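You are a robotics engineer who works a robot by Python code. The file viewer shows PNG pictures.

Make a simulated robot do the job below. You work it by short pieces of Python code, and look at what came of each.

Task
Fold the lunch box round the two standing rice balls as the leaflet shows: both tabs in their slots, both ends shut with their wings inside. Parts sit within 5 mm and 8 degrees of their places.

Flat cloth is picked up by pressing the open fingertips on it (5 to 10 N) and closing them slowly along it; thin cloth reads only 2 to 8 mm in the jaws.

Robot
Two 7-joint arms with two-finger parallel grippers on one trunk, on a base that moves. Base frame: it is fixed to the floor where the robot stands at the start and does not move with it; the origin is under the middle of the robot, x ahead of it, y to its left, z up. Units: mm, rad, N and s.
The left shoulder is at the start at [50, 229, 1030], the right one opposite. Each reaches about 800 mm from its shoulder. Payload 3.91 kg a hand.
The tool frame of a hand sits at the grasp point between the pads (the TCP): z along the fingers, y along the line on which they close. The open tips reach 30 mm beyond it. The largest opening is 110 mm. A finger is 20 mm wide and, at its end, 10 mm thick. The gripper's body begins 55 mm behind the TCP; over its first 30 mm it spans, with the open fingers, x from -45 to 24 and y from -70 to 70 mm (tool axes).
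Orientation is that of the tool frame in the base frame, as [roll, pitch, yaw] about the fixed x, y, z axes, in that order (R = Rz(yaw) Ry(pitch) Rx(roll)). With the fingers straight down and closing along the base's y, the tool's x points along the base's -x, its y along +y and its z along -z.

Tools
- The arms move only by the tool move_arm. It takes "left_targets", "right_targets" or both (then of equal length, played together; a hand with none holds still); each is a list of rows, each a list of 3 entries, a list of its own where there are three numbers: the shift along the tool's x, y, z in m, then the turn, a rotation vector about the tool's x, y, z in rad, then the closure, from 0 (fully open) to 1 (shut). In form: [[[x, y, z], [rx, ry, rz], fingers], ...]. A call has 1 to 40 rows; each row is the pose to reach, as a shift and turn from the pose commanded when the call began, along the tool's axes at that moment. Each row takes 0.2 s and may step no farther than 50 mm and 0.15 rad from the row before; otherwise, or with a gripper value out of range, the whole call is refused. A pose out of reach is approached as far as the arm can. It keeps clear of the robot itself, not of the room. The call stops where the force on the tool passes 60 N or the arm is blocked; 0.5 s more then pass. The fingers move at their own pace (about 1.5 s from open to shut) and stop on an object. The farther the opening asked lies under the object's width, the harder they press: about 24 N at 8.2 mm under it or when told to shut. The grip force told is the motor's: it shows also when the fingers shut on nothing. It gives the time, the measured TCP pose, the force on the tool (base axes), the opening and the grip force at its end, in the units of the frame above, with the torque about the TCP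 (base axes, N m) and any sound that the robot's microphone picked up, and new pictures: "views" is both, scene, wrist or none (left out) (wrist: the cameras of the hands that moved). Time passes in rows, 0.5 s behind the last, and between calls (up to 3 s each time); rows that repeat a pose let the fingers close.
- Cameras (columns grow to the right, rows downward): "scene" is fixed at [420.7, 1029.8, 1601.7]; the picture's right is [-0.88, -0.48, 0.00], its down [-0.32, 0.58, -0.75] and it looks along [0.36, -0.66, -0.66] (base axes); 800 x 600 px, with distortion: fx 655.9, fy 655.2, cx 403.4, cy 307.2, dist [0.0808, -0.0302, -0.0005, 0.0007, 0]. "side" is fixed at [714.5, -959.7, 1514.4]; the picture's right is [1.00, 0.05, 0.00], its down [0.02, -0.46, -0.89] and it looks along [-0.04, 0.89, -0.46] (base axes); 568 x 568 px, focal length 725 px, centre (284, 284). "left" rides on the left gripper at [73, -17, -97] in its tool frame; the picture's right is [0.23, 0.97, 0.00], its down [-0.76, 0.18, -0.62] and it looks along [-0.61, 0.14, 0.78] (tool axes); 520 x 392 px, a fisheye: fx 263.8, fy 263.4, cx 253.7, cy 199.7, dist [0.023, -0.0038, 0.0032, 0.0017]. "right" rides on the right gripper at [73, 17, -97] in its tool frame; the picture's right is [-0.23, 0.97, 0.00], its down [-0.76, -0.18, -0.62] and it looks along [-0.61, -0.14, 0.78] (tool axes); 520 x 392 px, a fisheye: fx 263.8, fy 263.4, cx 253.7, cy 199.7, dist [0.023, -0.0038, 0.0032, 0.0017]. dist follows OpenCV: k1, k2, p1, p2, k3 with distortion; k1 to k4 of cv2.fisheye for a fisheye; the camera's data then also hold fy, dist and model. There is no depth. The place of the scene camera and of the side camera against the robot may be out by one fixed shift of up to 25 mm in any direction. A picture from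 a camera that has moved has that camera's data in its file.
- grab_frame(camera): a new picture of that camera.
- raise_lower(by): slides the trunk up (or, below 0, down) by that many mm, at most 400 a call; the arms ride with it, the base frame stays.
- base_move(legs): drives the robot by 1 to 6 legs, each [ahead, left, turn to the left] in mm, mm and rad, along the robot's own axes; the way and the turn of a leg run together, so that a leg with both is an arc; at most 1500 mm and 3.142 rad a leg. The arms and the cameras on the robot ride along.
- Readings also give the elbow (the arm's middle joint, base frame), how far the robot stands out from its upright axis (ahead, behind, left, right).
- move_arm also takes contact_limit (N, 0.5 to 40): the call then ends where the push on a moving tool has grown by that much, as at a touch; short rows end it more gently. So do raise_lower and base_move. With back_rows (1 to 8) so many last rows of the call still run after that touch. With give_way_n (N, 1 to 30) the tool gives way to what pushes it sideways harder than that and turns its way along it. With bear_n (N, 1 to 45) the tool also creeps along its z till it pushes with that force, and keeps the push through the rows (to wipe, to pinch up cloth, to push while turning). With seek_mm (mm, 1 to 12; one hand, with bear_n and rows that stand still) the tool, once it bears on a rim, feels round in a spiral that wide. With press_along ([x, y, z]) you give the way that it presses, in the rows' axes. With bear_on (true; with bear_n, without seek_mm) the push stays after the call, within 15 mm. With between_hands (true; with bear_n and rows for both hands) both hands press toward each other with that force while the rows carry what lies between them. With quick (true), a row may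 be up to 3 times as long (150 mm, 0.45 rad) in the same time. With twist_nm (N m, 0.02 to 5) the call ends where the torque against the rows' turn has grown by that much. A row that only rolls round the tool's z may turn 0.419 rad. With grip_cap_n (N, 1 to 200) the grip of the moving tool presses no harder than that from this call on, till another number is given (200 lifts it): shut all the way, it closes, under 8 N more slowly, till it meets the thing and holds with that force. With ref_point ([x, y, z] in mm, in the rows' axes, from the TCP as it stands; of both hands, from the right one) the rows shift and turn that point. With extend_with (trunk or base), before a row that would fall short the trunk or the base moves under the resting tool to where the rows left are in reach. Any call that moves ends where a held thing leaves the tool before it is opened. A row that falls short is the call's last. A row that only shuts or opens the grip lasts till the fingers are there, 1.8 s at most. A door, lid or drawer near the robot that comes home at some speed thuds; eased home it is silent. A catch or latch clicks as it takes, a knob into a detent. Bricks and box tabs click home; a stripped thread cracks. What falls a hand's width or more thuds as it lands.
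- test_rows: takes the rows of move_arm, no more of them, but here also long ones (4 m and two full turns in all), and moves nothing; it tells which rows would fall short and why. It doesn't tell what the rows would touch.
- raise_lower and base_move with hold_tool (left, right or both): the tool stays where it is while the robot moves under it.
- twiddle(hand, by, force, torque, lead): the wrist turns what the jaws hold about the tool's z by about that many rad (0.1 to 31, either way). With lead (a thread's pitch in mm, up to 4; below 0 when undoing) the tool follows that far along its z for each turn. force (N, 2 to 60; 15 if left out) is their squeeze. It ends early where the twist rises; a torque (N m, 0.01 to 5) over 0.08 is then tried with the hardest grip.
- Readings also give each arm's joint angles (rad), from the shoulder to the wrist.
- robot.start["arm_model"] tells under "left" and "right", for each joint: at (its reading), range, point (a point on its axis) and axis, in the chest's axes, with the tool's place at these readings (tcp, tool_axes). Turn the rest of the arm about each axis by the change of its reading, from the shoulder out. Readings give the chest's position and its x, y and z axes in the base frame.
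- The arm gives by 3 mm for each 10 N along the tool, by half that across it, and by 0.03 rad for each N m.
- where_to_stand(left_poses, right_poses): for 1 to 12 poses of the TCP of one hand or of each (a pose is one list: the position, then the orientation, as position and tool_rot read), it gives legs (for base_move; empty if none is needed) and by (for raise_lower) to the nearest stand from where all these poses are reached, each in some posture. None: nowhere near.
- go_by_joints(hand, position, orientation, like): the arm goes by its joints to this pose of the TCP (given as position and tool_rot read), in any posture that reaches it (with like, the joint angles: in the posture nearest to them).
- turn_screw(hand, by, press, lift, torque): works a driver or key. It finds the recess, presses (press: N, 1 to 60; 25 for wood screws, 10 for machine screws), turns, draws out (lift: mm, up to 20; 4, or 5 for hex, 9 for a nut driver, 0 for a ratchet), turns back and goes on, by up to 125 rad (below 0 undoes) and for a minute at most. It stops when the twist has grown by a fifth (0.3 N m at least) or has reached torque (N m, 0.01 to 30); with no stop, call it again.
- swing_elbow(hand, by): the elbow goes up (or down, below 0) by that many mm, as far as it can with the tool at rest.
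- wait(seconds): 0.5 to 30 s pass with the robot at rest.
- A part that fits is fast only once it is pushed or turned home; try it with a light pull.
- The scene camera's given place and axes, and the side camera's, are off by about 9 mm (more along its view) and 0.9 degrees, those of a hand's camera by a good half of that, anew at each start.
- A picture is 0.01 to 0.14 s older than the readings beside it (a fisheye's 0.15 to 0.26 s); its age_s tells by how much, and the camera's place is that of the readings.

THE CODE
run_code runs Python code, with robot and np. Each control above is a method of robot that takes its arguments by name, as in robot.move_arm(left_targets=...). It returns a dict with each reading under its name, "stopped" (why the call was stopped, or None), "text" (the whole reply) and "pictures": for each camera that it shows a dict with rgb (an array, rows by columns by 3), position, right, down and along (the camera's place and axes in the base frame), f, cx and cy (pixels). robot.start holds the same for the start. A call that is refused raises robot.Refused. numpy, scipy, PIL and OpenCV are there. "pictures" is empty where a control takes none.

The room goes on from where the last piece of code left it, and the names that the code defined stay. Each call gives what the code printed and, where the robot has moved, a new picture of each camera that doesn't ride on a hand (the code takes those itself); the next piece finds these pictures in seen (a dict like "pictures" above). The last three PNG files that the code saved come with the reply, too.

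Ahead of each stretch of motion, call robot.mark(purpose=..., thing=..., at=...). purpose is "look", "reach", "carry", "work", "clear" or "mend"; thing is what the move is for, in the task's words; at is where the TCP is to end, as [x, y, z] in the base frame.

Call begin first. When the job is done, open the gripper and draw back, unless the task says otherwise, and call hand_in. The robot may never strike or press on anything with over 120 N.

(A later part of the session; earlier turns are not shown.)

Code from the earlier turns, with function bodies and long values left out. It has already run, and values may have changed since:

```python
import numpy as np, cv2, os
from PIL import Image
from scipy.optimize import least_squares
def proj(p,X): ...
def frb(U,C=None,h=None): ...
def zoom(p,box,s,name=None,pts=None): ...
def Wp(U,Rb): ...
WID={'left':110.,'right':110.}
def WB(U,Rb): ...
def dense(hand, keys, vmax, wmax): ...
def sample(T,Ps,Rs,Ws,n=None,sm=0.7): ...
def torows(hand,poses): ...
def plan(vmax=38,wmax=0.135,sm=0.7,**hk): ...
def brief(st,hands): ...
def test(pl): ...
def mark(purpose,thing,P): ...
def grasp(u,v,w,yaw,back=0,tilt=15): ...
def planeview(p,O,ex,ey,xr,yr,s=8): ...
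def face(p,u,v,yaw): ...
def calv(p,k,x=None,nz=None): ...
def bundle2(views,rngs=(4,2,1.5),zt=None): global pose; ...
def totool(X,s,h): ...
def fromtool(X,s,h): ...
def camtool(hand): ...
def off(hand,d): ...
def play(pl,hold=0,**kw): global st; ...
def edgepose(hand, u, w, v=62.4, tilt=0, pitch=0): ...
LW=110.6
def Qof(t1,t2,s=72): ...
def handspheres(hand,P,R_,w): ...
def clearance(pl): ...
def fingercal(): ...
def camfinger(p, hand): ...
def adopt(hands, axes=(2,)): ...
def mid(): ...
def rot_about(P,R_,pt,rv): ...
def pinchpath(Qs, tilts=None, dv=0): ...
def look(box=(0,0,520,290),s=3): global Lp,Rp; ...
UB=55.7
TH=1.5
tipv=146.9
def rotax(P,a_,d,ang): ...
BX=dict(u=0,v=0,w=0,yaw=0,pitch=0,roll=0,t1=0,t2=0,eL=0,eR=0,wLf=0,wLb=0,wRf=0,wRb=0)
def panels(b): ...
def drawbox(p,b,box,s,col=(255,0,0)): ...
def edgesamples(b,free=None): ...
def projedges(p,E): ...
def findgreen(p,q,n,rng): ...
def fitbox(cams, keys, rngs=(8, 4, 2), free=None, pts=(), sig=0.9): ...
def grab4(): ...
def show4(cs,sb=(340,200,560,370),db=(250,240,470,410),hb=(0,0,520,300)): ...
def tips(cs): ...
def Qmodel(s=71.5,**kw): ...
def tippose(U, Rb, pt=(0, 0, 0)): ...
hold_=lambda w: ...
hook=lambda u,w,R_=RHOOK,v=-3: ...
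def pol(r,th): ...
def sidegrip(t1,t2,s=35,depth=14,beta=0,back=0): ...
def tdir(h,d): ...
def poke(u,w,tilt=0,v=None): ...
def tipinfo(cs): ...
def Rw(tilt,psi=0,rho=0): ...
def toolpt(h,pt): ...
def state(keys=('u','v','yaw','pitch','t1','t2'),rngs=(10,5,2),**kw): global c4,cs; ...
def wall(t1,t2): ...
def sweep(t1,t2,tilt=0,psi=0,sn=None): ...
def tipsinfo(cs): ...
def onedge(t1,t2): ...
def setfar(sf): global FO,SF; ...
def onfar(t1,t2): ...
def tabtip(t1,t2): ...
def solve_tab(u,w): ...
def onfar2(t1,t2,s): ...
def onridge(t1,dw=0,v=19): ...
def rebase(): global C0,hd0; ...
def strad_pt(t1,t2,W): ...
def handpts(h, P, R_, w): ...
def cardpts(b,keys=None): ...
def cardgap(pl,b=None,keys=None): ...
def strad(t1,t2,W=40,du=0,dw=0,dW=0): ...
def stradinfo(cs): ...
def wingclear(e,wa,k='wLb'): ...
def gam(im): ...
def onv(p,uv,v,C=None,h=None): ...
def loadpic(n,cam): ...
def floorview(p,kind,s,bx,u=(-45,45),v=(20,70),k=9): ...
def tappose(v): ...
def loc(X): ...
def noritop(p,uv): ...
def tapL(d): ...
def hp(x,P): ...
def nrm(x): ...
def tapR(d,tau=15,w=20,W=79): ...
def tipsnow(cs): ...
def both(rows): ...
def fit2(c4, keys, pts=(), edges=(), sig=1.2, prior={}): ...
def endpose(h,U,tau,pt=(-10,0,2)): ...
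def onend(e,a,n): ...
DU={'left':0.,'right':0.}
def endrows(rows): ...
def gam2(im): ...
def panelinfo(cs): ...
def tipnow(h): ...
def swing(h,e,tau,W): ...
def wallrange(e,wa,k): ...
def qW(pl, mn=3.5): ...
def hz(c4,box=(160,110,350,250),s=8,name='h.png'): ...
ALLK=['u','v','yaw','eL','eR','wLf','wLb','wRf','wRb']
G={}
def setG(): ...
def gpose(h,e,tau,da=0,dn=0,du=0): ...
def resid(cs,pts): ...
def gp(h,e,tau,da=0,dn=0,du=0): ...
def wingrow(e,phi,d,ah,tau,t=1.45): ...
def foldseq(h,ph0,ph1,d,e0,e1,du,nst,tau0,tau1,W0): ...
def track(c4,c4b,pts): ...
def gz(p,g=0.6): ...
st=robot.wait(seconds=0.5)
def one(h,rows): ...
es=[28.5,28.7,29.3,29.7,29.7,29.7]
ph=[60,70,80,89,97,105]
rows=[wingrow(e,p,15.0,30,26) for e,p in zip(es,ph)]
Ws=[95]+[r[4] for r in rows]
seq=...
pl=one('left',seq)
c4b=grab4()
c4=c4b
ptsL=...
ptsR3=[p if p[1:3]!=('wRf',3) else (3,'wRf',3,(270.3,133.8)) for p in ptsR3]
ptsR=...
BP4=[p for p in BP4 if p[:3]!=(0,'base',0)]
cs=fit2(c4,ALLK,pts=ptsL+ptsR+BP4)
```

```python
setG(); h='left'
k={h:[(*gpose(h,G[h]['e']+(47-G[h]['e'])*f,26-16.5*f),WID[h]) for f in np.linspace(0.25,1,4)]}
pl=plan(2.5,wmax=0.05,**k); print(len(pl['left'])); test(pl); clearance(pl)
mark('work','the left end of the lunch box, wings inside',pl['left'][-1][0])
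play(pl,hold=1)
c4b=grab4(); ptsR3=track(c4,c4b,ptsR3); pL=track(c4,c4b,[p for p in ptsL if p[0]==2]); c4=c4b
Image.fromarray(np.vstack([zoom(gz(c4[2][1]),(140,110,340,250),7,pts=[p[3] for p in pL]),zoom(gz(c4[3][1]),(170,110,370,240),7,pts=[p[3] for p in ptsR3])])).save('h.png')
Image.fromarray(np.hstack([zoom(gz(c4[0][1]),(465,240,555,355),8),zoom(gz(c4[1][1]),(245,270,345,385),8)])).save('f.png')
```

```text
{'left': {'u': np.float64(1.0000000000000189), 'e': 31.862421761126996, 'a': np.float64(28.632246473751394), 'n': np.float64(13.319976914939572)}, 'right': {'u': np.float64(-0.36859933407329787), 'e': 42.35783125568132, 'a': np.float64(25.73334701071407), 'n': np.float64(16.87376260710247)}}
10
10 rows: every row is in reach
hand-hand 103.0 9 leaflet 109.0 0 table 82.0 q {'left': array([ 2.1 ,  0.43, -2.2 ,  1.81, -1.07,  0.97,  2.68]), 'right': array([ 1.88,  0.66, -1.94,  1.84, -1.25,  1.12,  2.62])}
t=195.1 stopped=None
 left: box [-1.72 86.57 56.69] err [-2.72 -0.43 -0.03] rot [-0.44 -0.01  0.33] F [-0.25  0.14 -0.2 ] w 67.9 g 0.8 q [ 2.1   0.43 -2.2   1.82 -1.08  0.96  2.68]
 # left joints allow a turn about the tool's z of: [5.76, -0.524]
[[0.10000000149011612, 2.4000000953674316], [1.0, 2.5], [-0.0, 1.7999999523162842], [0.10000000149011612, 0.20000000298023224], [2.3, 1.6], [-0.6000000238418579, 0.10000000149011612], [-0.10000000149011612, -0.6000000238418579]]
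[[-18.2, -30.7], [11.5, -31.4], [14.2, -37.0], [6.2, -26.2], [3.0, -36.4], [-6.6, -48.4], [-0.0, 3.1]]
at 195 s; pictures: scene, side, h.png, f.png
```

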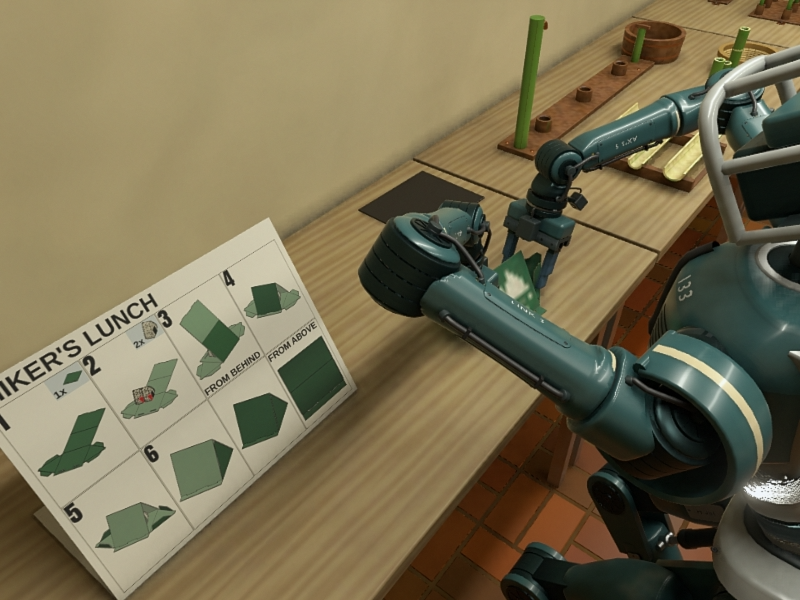

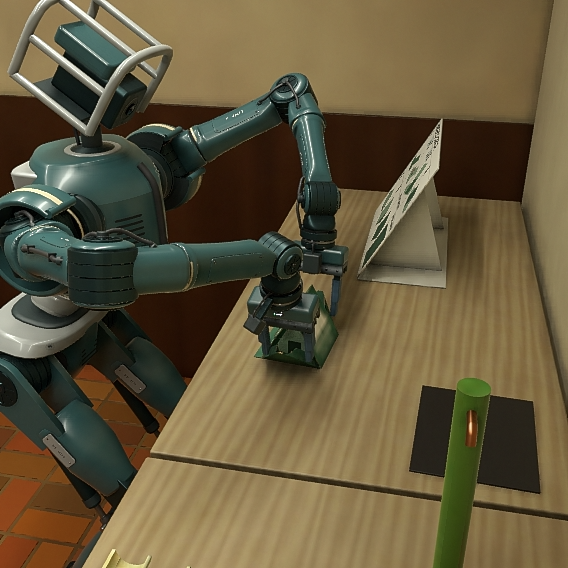

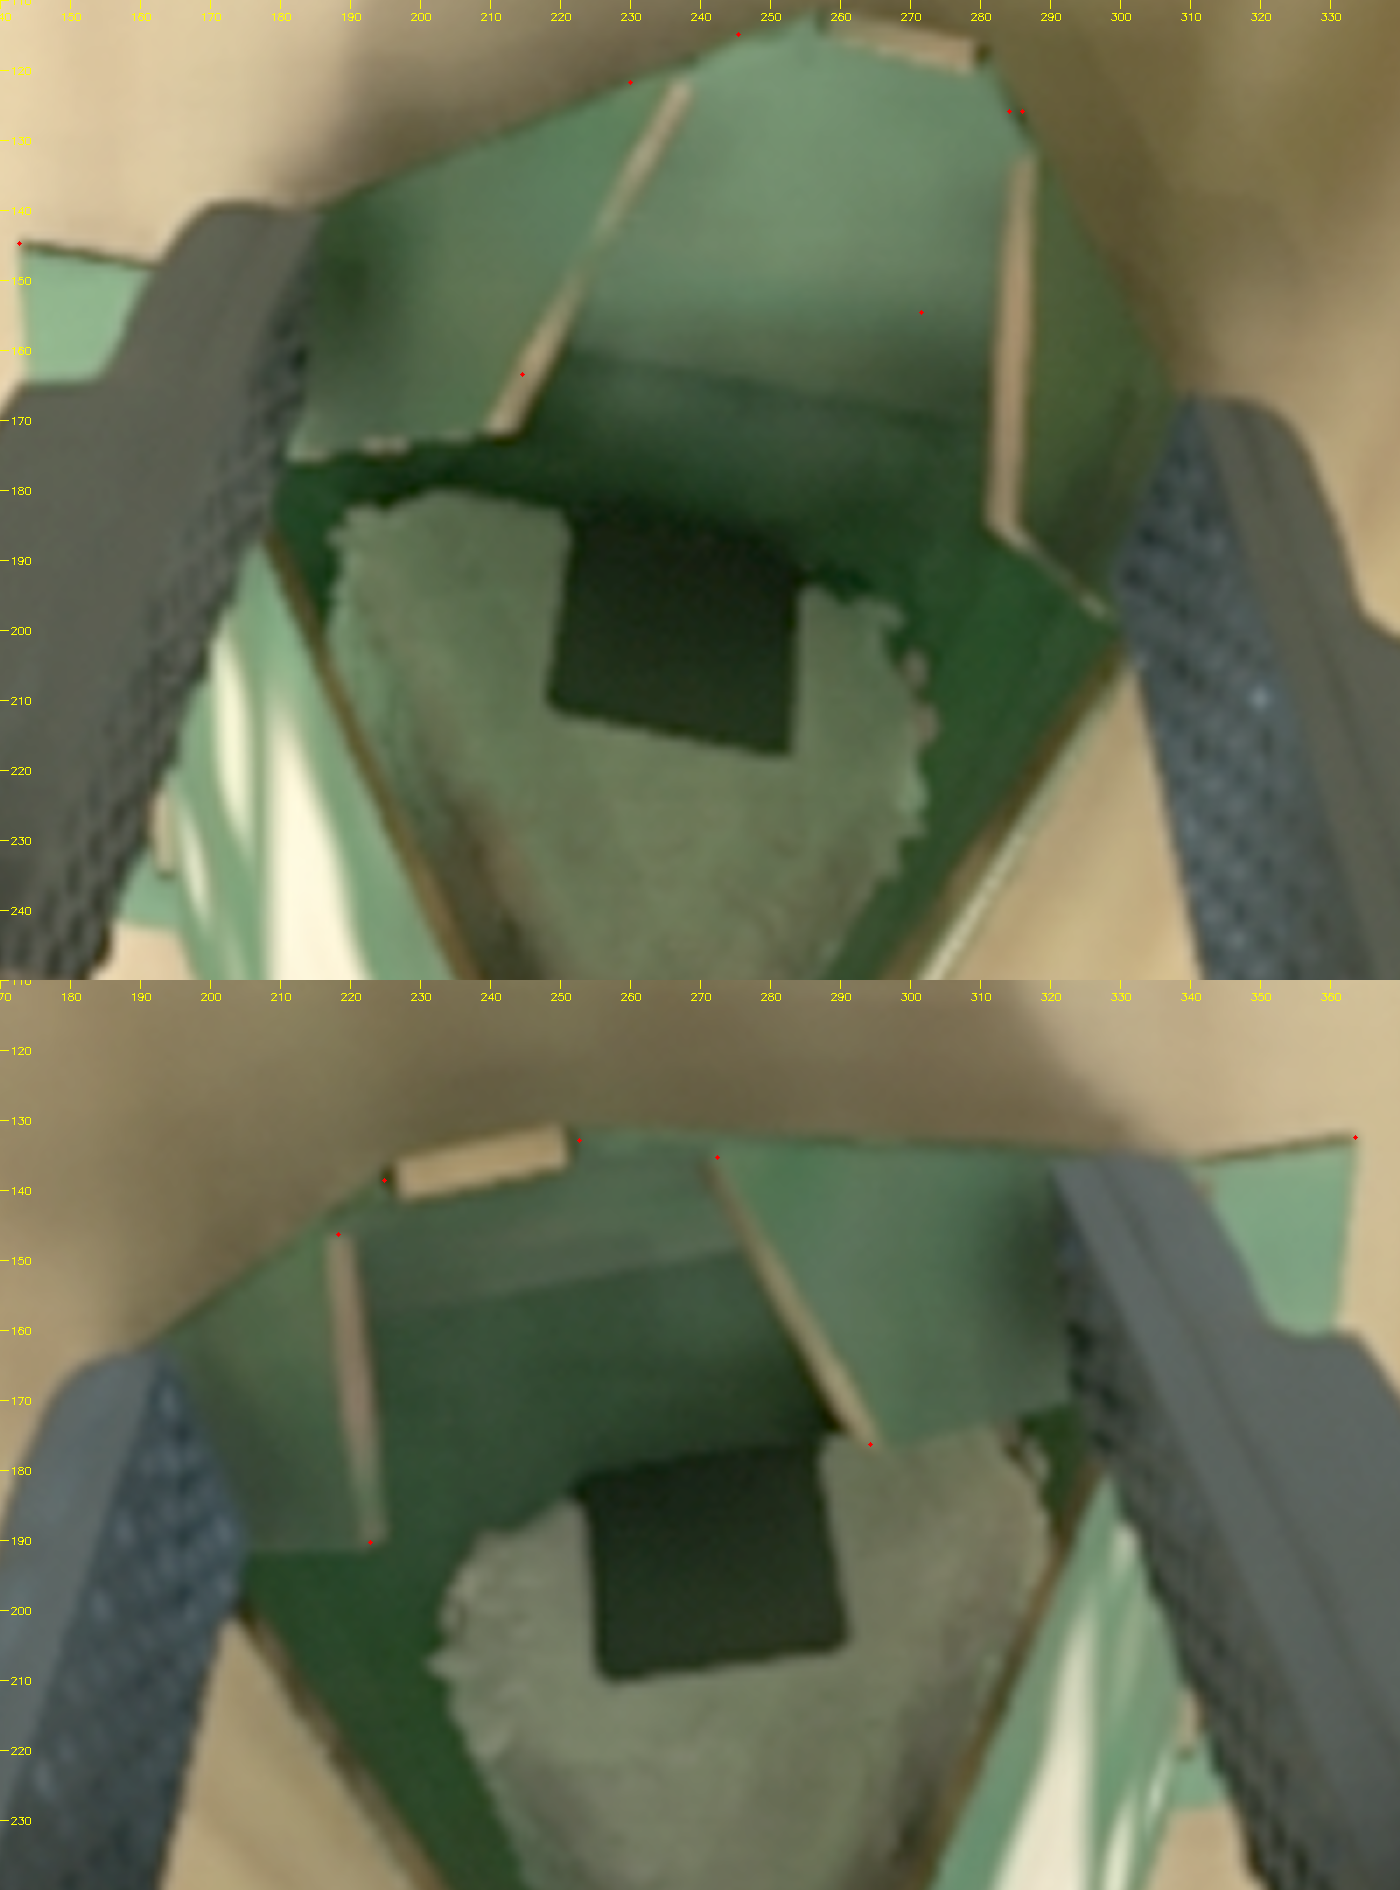

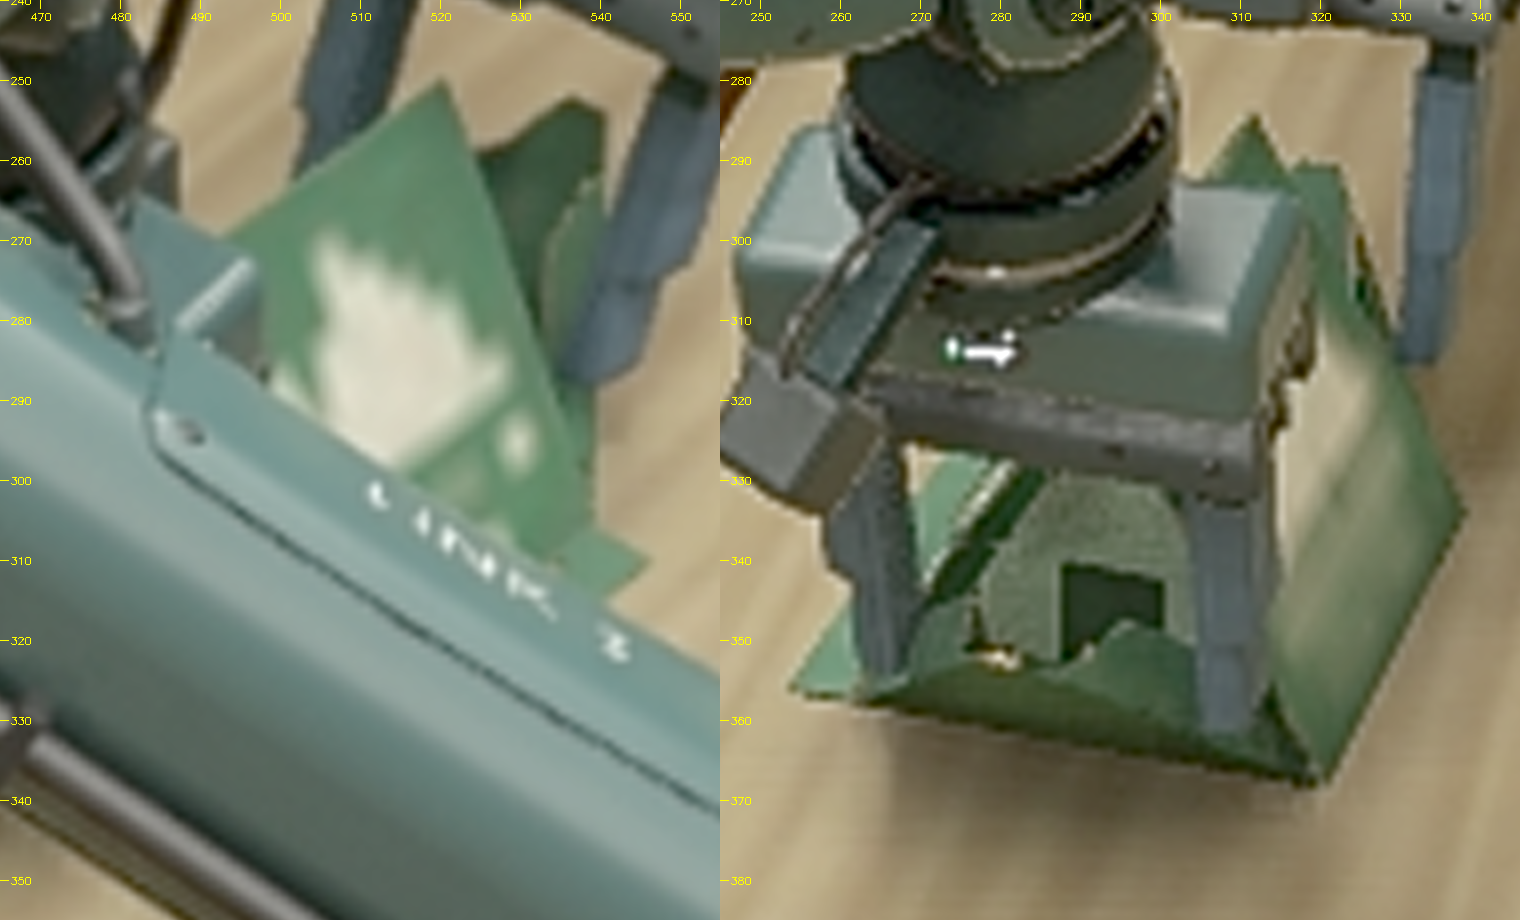

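```python
ptsL=[(2,'endL',3,(255.5,113)),(2,'endL',4,(281,118.3)),(2,'wLf',3,(237.7,121.5)),(2,'wLf',2,(211.3,171.8)),(2,'wLb',3,(286.3,132)),(2,'wLb',2,(283,185.8)),(2,'base',0,(142.8,144.5)),(1,'endL',3,(316.8,290.1)),(1,'endL',4,(322.2,290.7))]
ptsR3=[p if p[1:3]!=('wRf',3) else (3,'wRf',3,(271,135.5)) for p in ptsR3]
ptsR=ptsR3+[(0,'endR',4,(536.7,252.2)),(0,'endR',3,(540.8,254.8)),(1,'endR',3,(276.8,352)),(1,'endR',4,(283.6,353)),(1,'wRb',2,(295.5,347.5))]
BP4=[p for p in BP4 if p[:3]!=(0,'back',1)]
BX.update(eL=36)
cs=fit2(c4,ALLK,pts=ptsL+ptsR+BP4); panelinfo(cs); resid(cs,ptsL)
pn=panels(BX)
for k in ('wLf','wLb','wRf','wRb'): X=loc(pn[k][1]); print(k,X,'inside by',round(float(((55.7-abs(X[0]))*0.866-(X[2]-0.75)*0.5)-1.5),2))
Image.fromarray(drawbox(gz(cs[2]),BX,(140,105,340,270),7.5)).save('h.png')
print(UB,LW,TH,tipv)
```

```text
rms 0.52 {'u': (-0.1, 0.3), 'v': (0.3, 0.5), 'yaw': (0.0, 0.2), 'eL': (36.7, 0.6), 'eR': (43.0, 0.3), 'wLf': (105.5, 1.0), 'wLb': (104.6, 1.1), 'wRf': (108.3, 0.9), 'wRb': (105.2, 1.0)} [-0.23 -0.62 -0.35  0.89  0.82 -1.07]
left cam [ 0.08 73.15 29.91] a 26.0 n 17.0
left read [-1.42 71.49 30.75] a 25.2 n 18.6
left cmd [ 1.14 71.92 30.77] a 25.6 n 18.4
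right cam [  0.37 -68.98  31.15] a 25.5 n 17.7
right read [ -0.91 -69.32  32.15] a 26.5 n 18.2
right cmd [ -0.29 -70.31  30.56] a 26.1 n 16.4
[(2, 'endL', 3, [-0.3, 0.5]), (2, 'endL', 4, [0.2, 1.1]), (2, 'wLf', 3, [-0.9, -0.8]), (2, 'wLf', 2, [-0.0, -0.4]), (2, 'wLb', 3, [1.4, -0.1]), (2, 'wLb', 2, [0.2, -0.8]), (2, 'base', 0, [-0.1, 1.2]), (1, 'endL', 3, [0.6, -0.3]), (1, 'endL', 4, [0.2, -0.2])]
wLf [-39.81  61.4   23.49] inside by 0.89
wLb [40.06 61.47 23.64] inside by 0.6
wRf [-39.02 -58.77  22.73] inside by 1.96
wRb [ 39.89 -58.92  23.29] inside by 0.92
55.7 110.6 1.5 146.9
at 195 s; pictures: h.png
```

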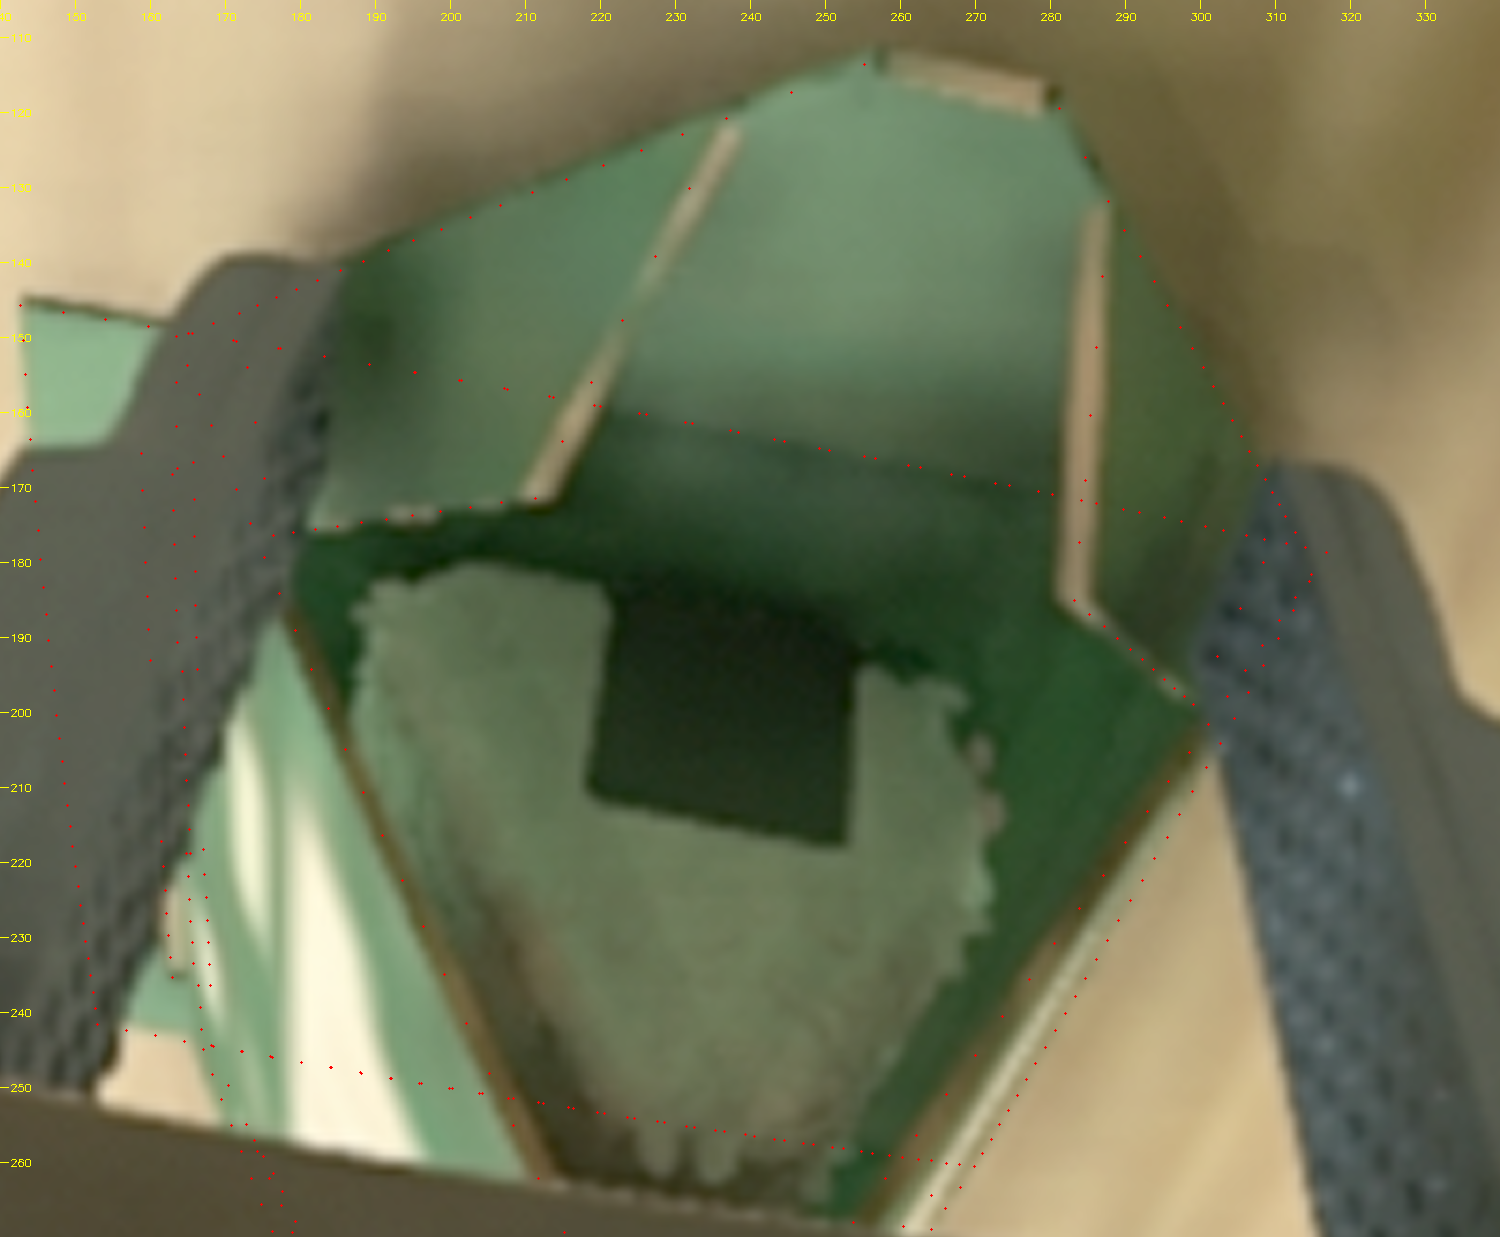

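```python
def brown(p,A,B,n=9,r=6):
    # centre of the brown cut edge near the pixel line A-B
    im=p['rgb'].astype(np.float32); f=(im[...,0]-0.8*im[...,1])/(im.sum(2)+30); A=np.array(A,float);B=np.array(B,float); t=(B-A)/np.linalg.norm(B-A); nn=np.array([-t[1],t[0]]); s=np.arange(-r,r+.01,.25); out=[]
    for g in np.linspace(0,1,n):
        c=A+(B-A)*g; Q=(c+s[:,None,None]*nn+np.arange(-2,3)[None,:,None]*t).astype(np.float32); v=cv2.remap(f,Q[...,0],Q[...,1],cv2.INTER_LINEAR).mean(1); out.append((c,nn,s,v))
    return out
Image.fromarray(np.hstack([zoom(gz(cs[2],0.5),(165,170,225,270),11),zoom(gz(cs[2],0.5),(245,170,315,270),11)])).save('h.png')
Image.fromarray(np.hstack([zoom(gz(cs[3],0.5),(195,170,260,270),11),zoom(gz(cs[3],0.5),(285,170,345,270),11)])).save('f.png')
pn=panels(BX)
def lineuv(ci,k,i,j,ys):
    Q=proj(cs[ci],frb(pn[k][i]+(pn[k][j]-pn[k][i])*np.linspace(0,1,200)[:,None])); o=np.argsort(Q[:,1]); return np.interp(ys,Q[o,1],Q[o,0]).round(1)
ys=[190,200,210,220,230,240,250,260]
print('L front',lineuv(2,'front',0,1,ys)); print('L back',lineuv(2,'back',0,1,ys)); print('R back',lineuv(3,'back',2,3,ys)); print('R front',lineuv(3,'front',10,11,ys))
print(pn['front'][[0,1]],pn['back'][[0,1]])
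```

```text
L front [179.7 183.9 188.2 192.6 197.  201.5 206.1 210.8]
L back [309.  302.1 295.2 288.2 281.1 274.  266.8 259.5]
R back [199.6 206.5 213.4 220.4 227.5 234.6 241.9 249.1]
R front [321.9 317.9 313.7 309.5 305.3 301.  296.6 292.1]
[[  0.27  62.67  96.53]
 [-54.58  62.64   1.53]] [[55.57 62.69  0.75]
 [ 0.27 62.67 96.53]]
at 195 s; pictures: h.png, f.png
```

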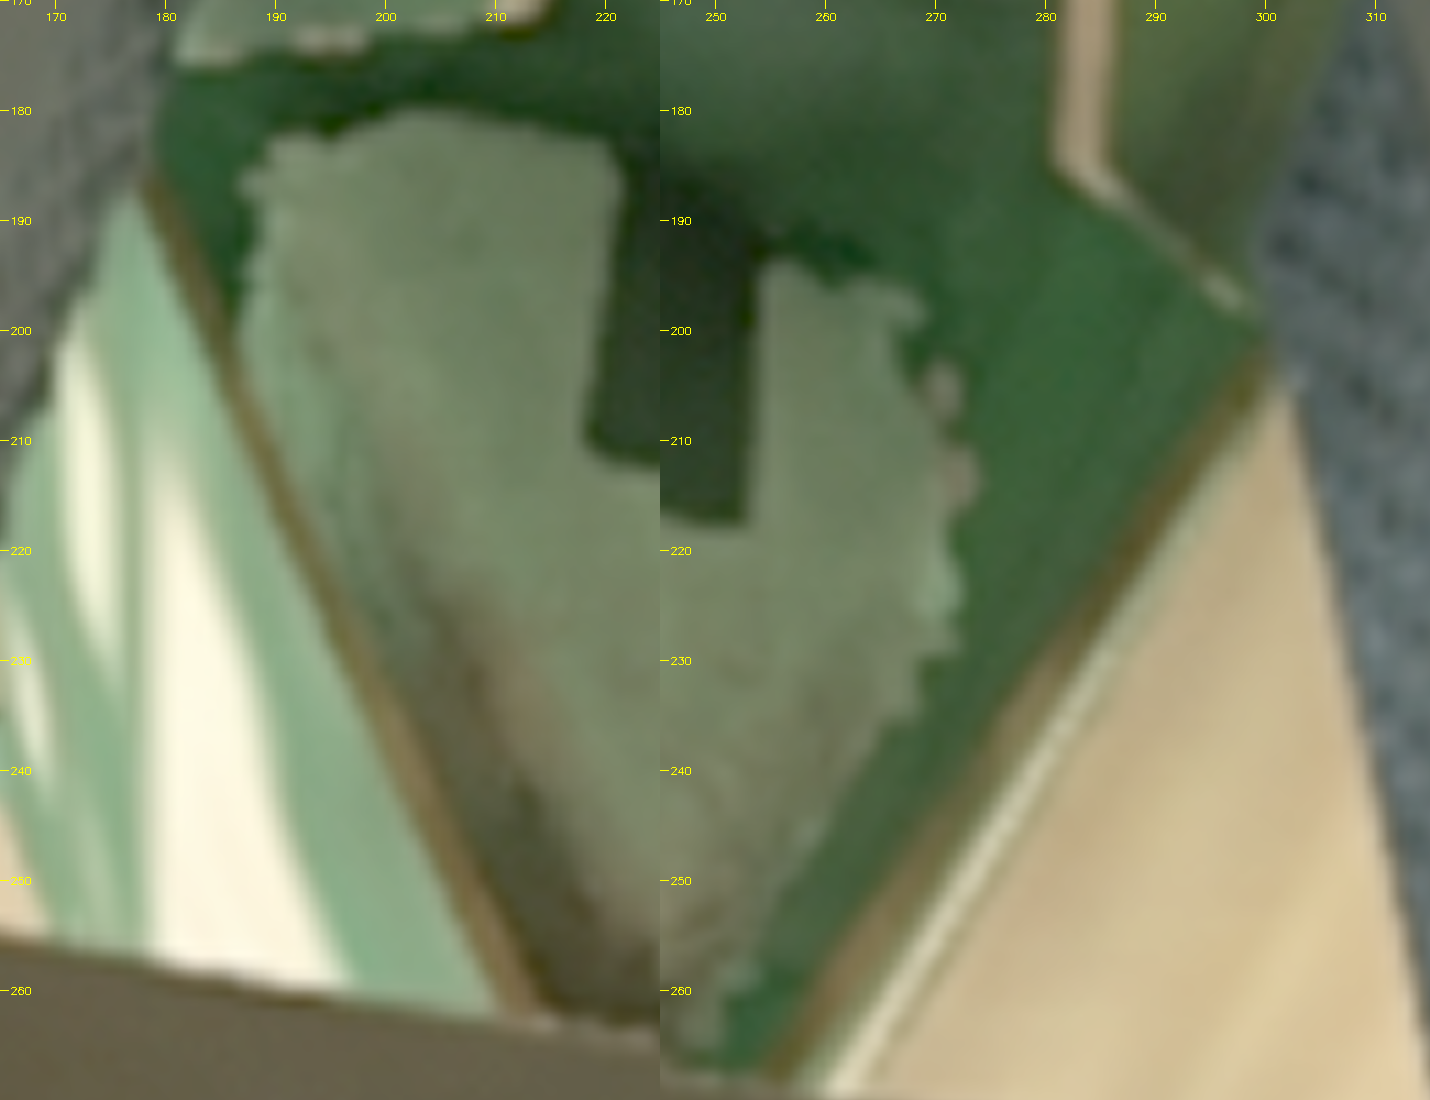

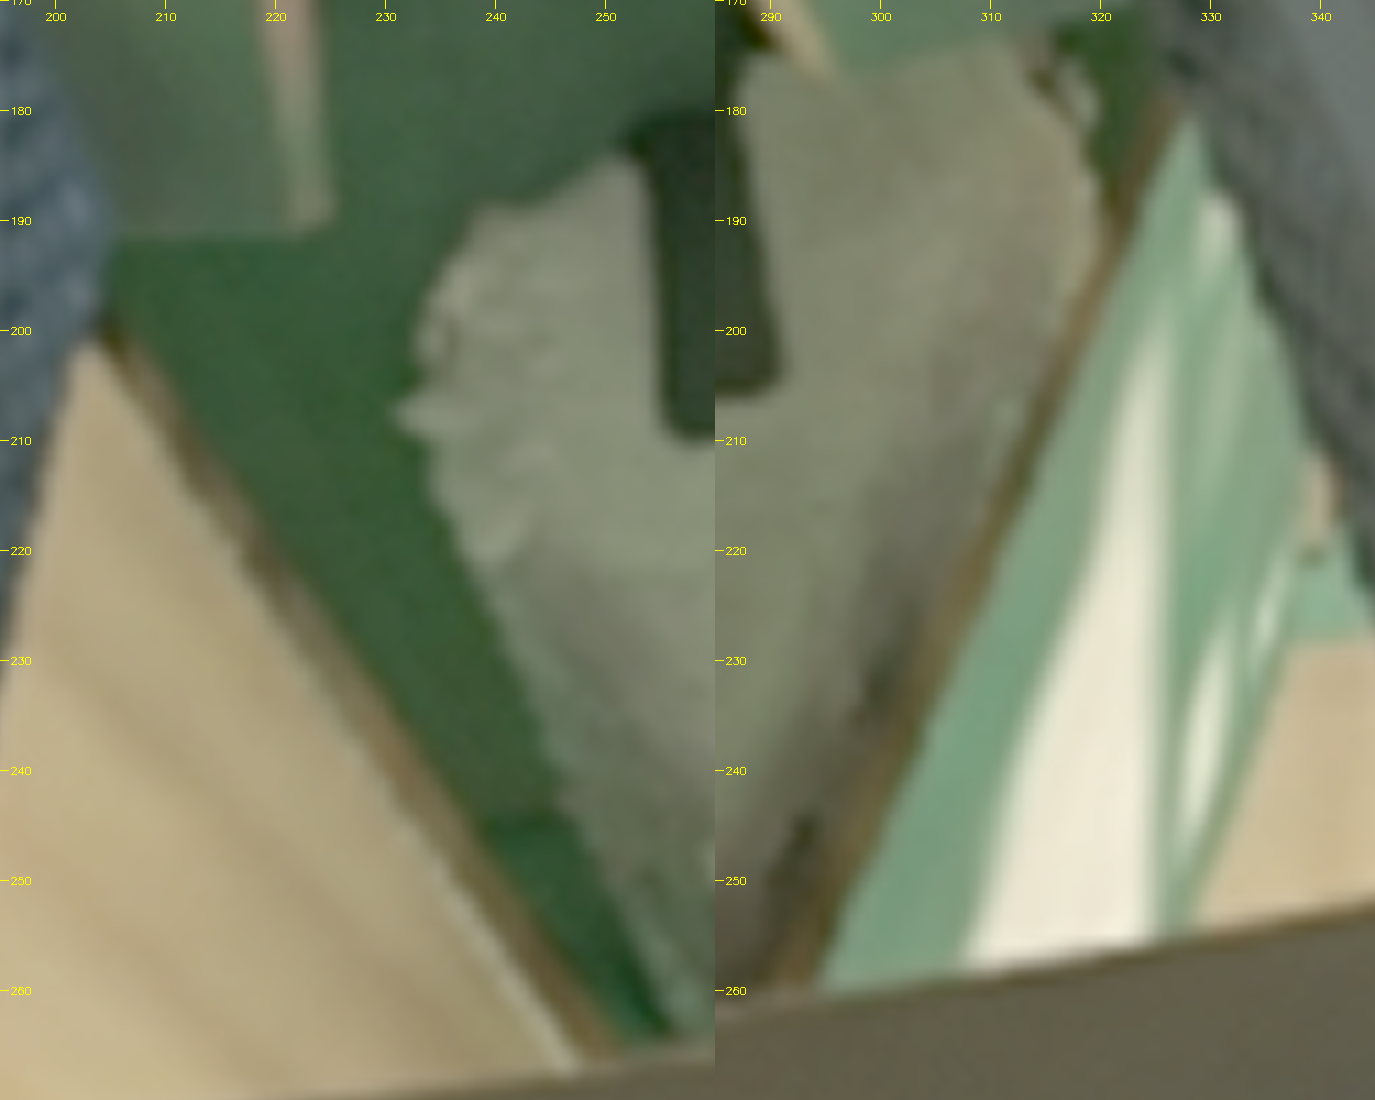

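```python
pn=panels(BX)
def ondist(ci,k,uv):
    P=pn[k]; o=P[0]; t=(P[3]-P[0])/np.linalg.norm(P[3]-P[0]); b=P[1]-o; b=b-t*(b@t); b/=np.linalg.norm(b); nn=np.cross(t,b); nn*=np.sign(nn[0]*o[0])
    f=lambda x: proj(cs[ci],frb(o+t*x[0]+b*x[1]+nn*0.75))[0]-uv
    so=least_squares(f,[18,16]); X=loc(o+t*so.x[0]+b*so.x[1]+nn*.75); return so.x.round(1),X.round(1)
print('Lb',ondist(2,'wLb',np.array([299.3,191.5])),'Rb',ondist(3,'wRb',np.array([205,188])))
for ci,h in((2,'left'),(3,'right')):
    Pt,Rt=camfinger(cs[ci],h); W=st['left_width'] if h=='left' else 67.6
    print(h,proj(cs[ci],np.array([Pt+Rt@[x,s*(W/2+.8),30] for x in(-10,10) for s in(-1,1)])).round(1).tolist())
Image.fromarray(np.hstack([zoom(gz(cs[2],0.5),(275,155,330,215),13),zoom(gz(cs[3],0.5),(175,155,230,215),13)])).save('h.png')
```

```text
Lb (array([16.3, 16.1]), array([36.2, 71.4, 27.1])) Rb (array([15.4, 17.1]), array([ 36.3, -67. ,  27.9]))
left [[182.9, 170.7], [298.6, 192.8], [186.1, 139.8], [310.1, 165.3]]
right [[205.5, 189.8], [322.7, 168.0], [193.9, 161.5], [319.4, 136.3]]
at 195 s; pictures: h.png
```

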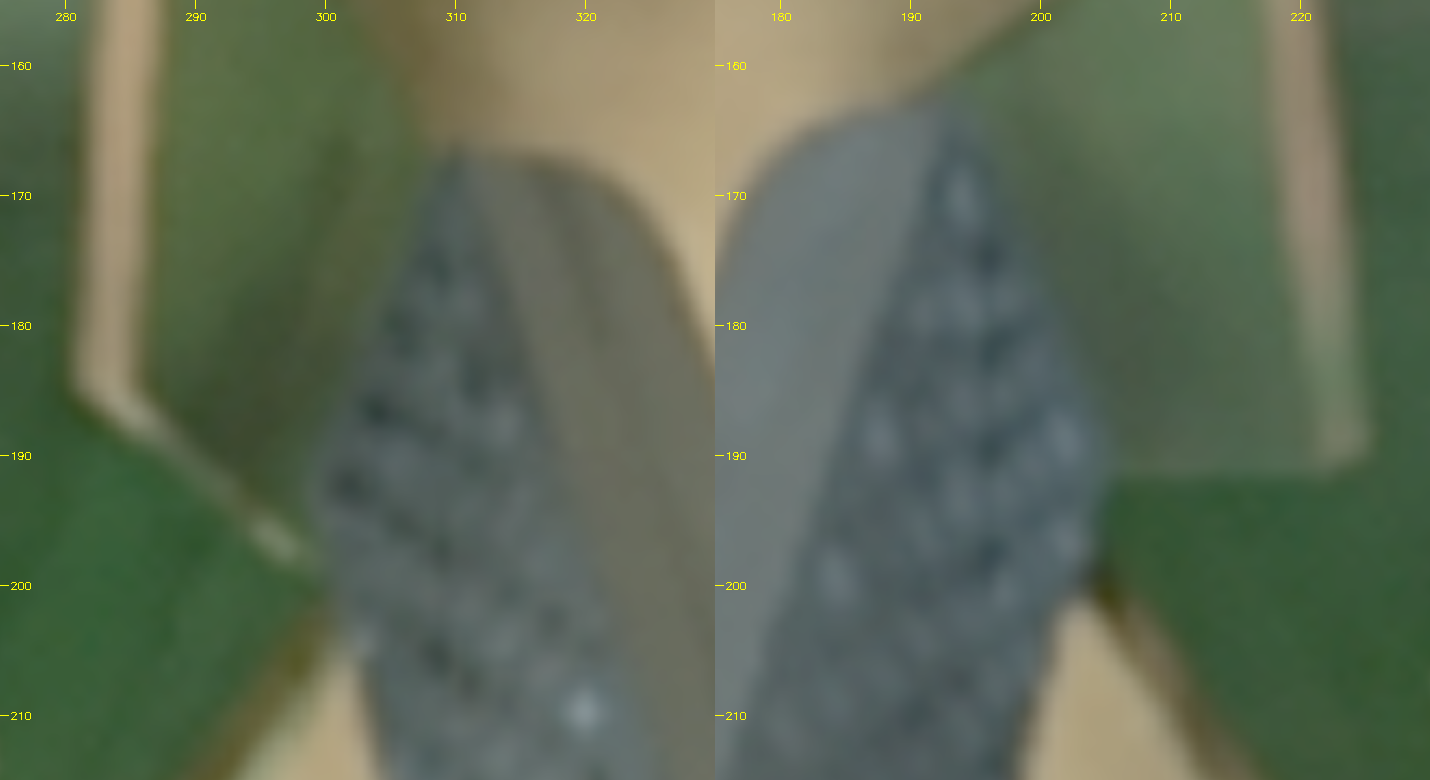

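```python
setG(); h='left'; e=G[h]['e']
pl={h:[(*gpose(h,e,9.5+3*f,-2.4*f,-0.3*f,0.4*f),WID[h]) for f in (0.2,0.5,0.8,1.0)]}
mark('mend','the left wings of the lunch box',pl[h][-1][0])
play(pl,hold=1)
c4b=grab4(); ptsR3=track(c4,c4b,ptsR3); pL=track(c4,c4b,[p for p in ptsL if p[0]==2]); c4=c4b
Image.fromarray(np.vstack([zoom(gz(c4[2][1]),(140,100,340,240),7,pts=[p[3] for p in pL]),zoom(gz(c4[3][1]),(170,110,370,240),7,pts=[p[3] for p in ptsR3])])).save('h.png')
Image.fromarray(np.hstack([zoom(gz(c4[0][1]),(465,240,555,355),8),zoom(gz(c4[1][1]),(245,270,345,385),8)])).save('f.png')
```

```text
{'left': {'u': np.float64(1.000000000000019), 'e': 36.69620525648378, 'a': np.float64(25.787990428862308), 'n': np.float64(18.226543083895017)}, 'right': {'u': np.float64(-0.36859933407329787), 'e': 43.01167035547938, 'a': np.float64(25.924224668636857), 'n': np.float64(16.57901047181998)}}
t=196.2 stopped=None
 left: box [ 0.79 85.7  53.59] err [-0.61 -0.99 -0.64] rot [-0.53  0.18  0.1 ] F [-0.88  1.32  1.1 ] w 67.8 g 0.5 q [ 2.09  0.46 -2.19  1.83 -1.08  0.93  2.67]
 # left joints allow a turn about the tool's z of: [5.76, -0.698]
[[-0.10000000149011612, -0.0], [-0.30000001192092896, 0.0], [-0.10000000149011612, -0.10000000149011612], [-0.0, 0.0], [0.3, 0.0], [0.10000000149011612, 0.0], [-0.0, -0.0]]
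[[-130.7, 150.9], [-2.3, 13.0], [-3.5, 10.5], [-1.3, 29.4], [-1.1, 9.4], [-2.6, 4.2], [-1.5, -3.8]]
at 196 s; pictures: scene, side, h.png, f.png
```

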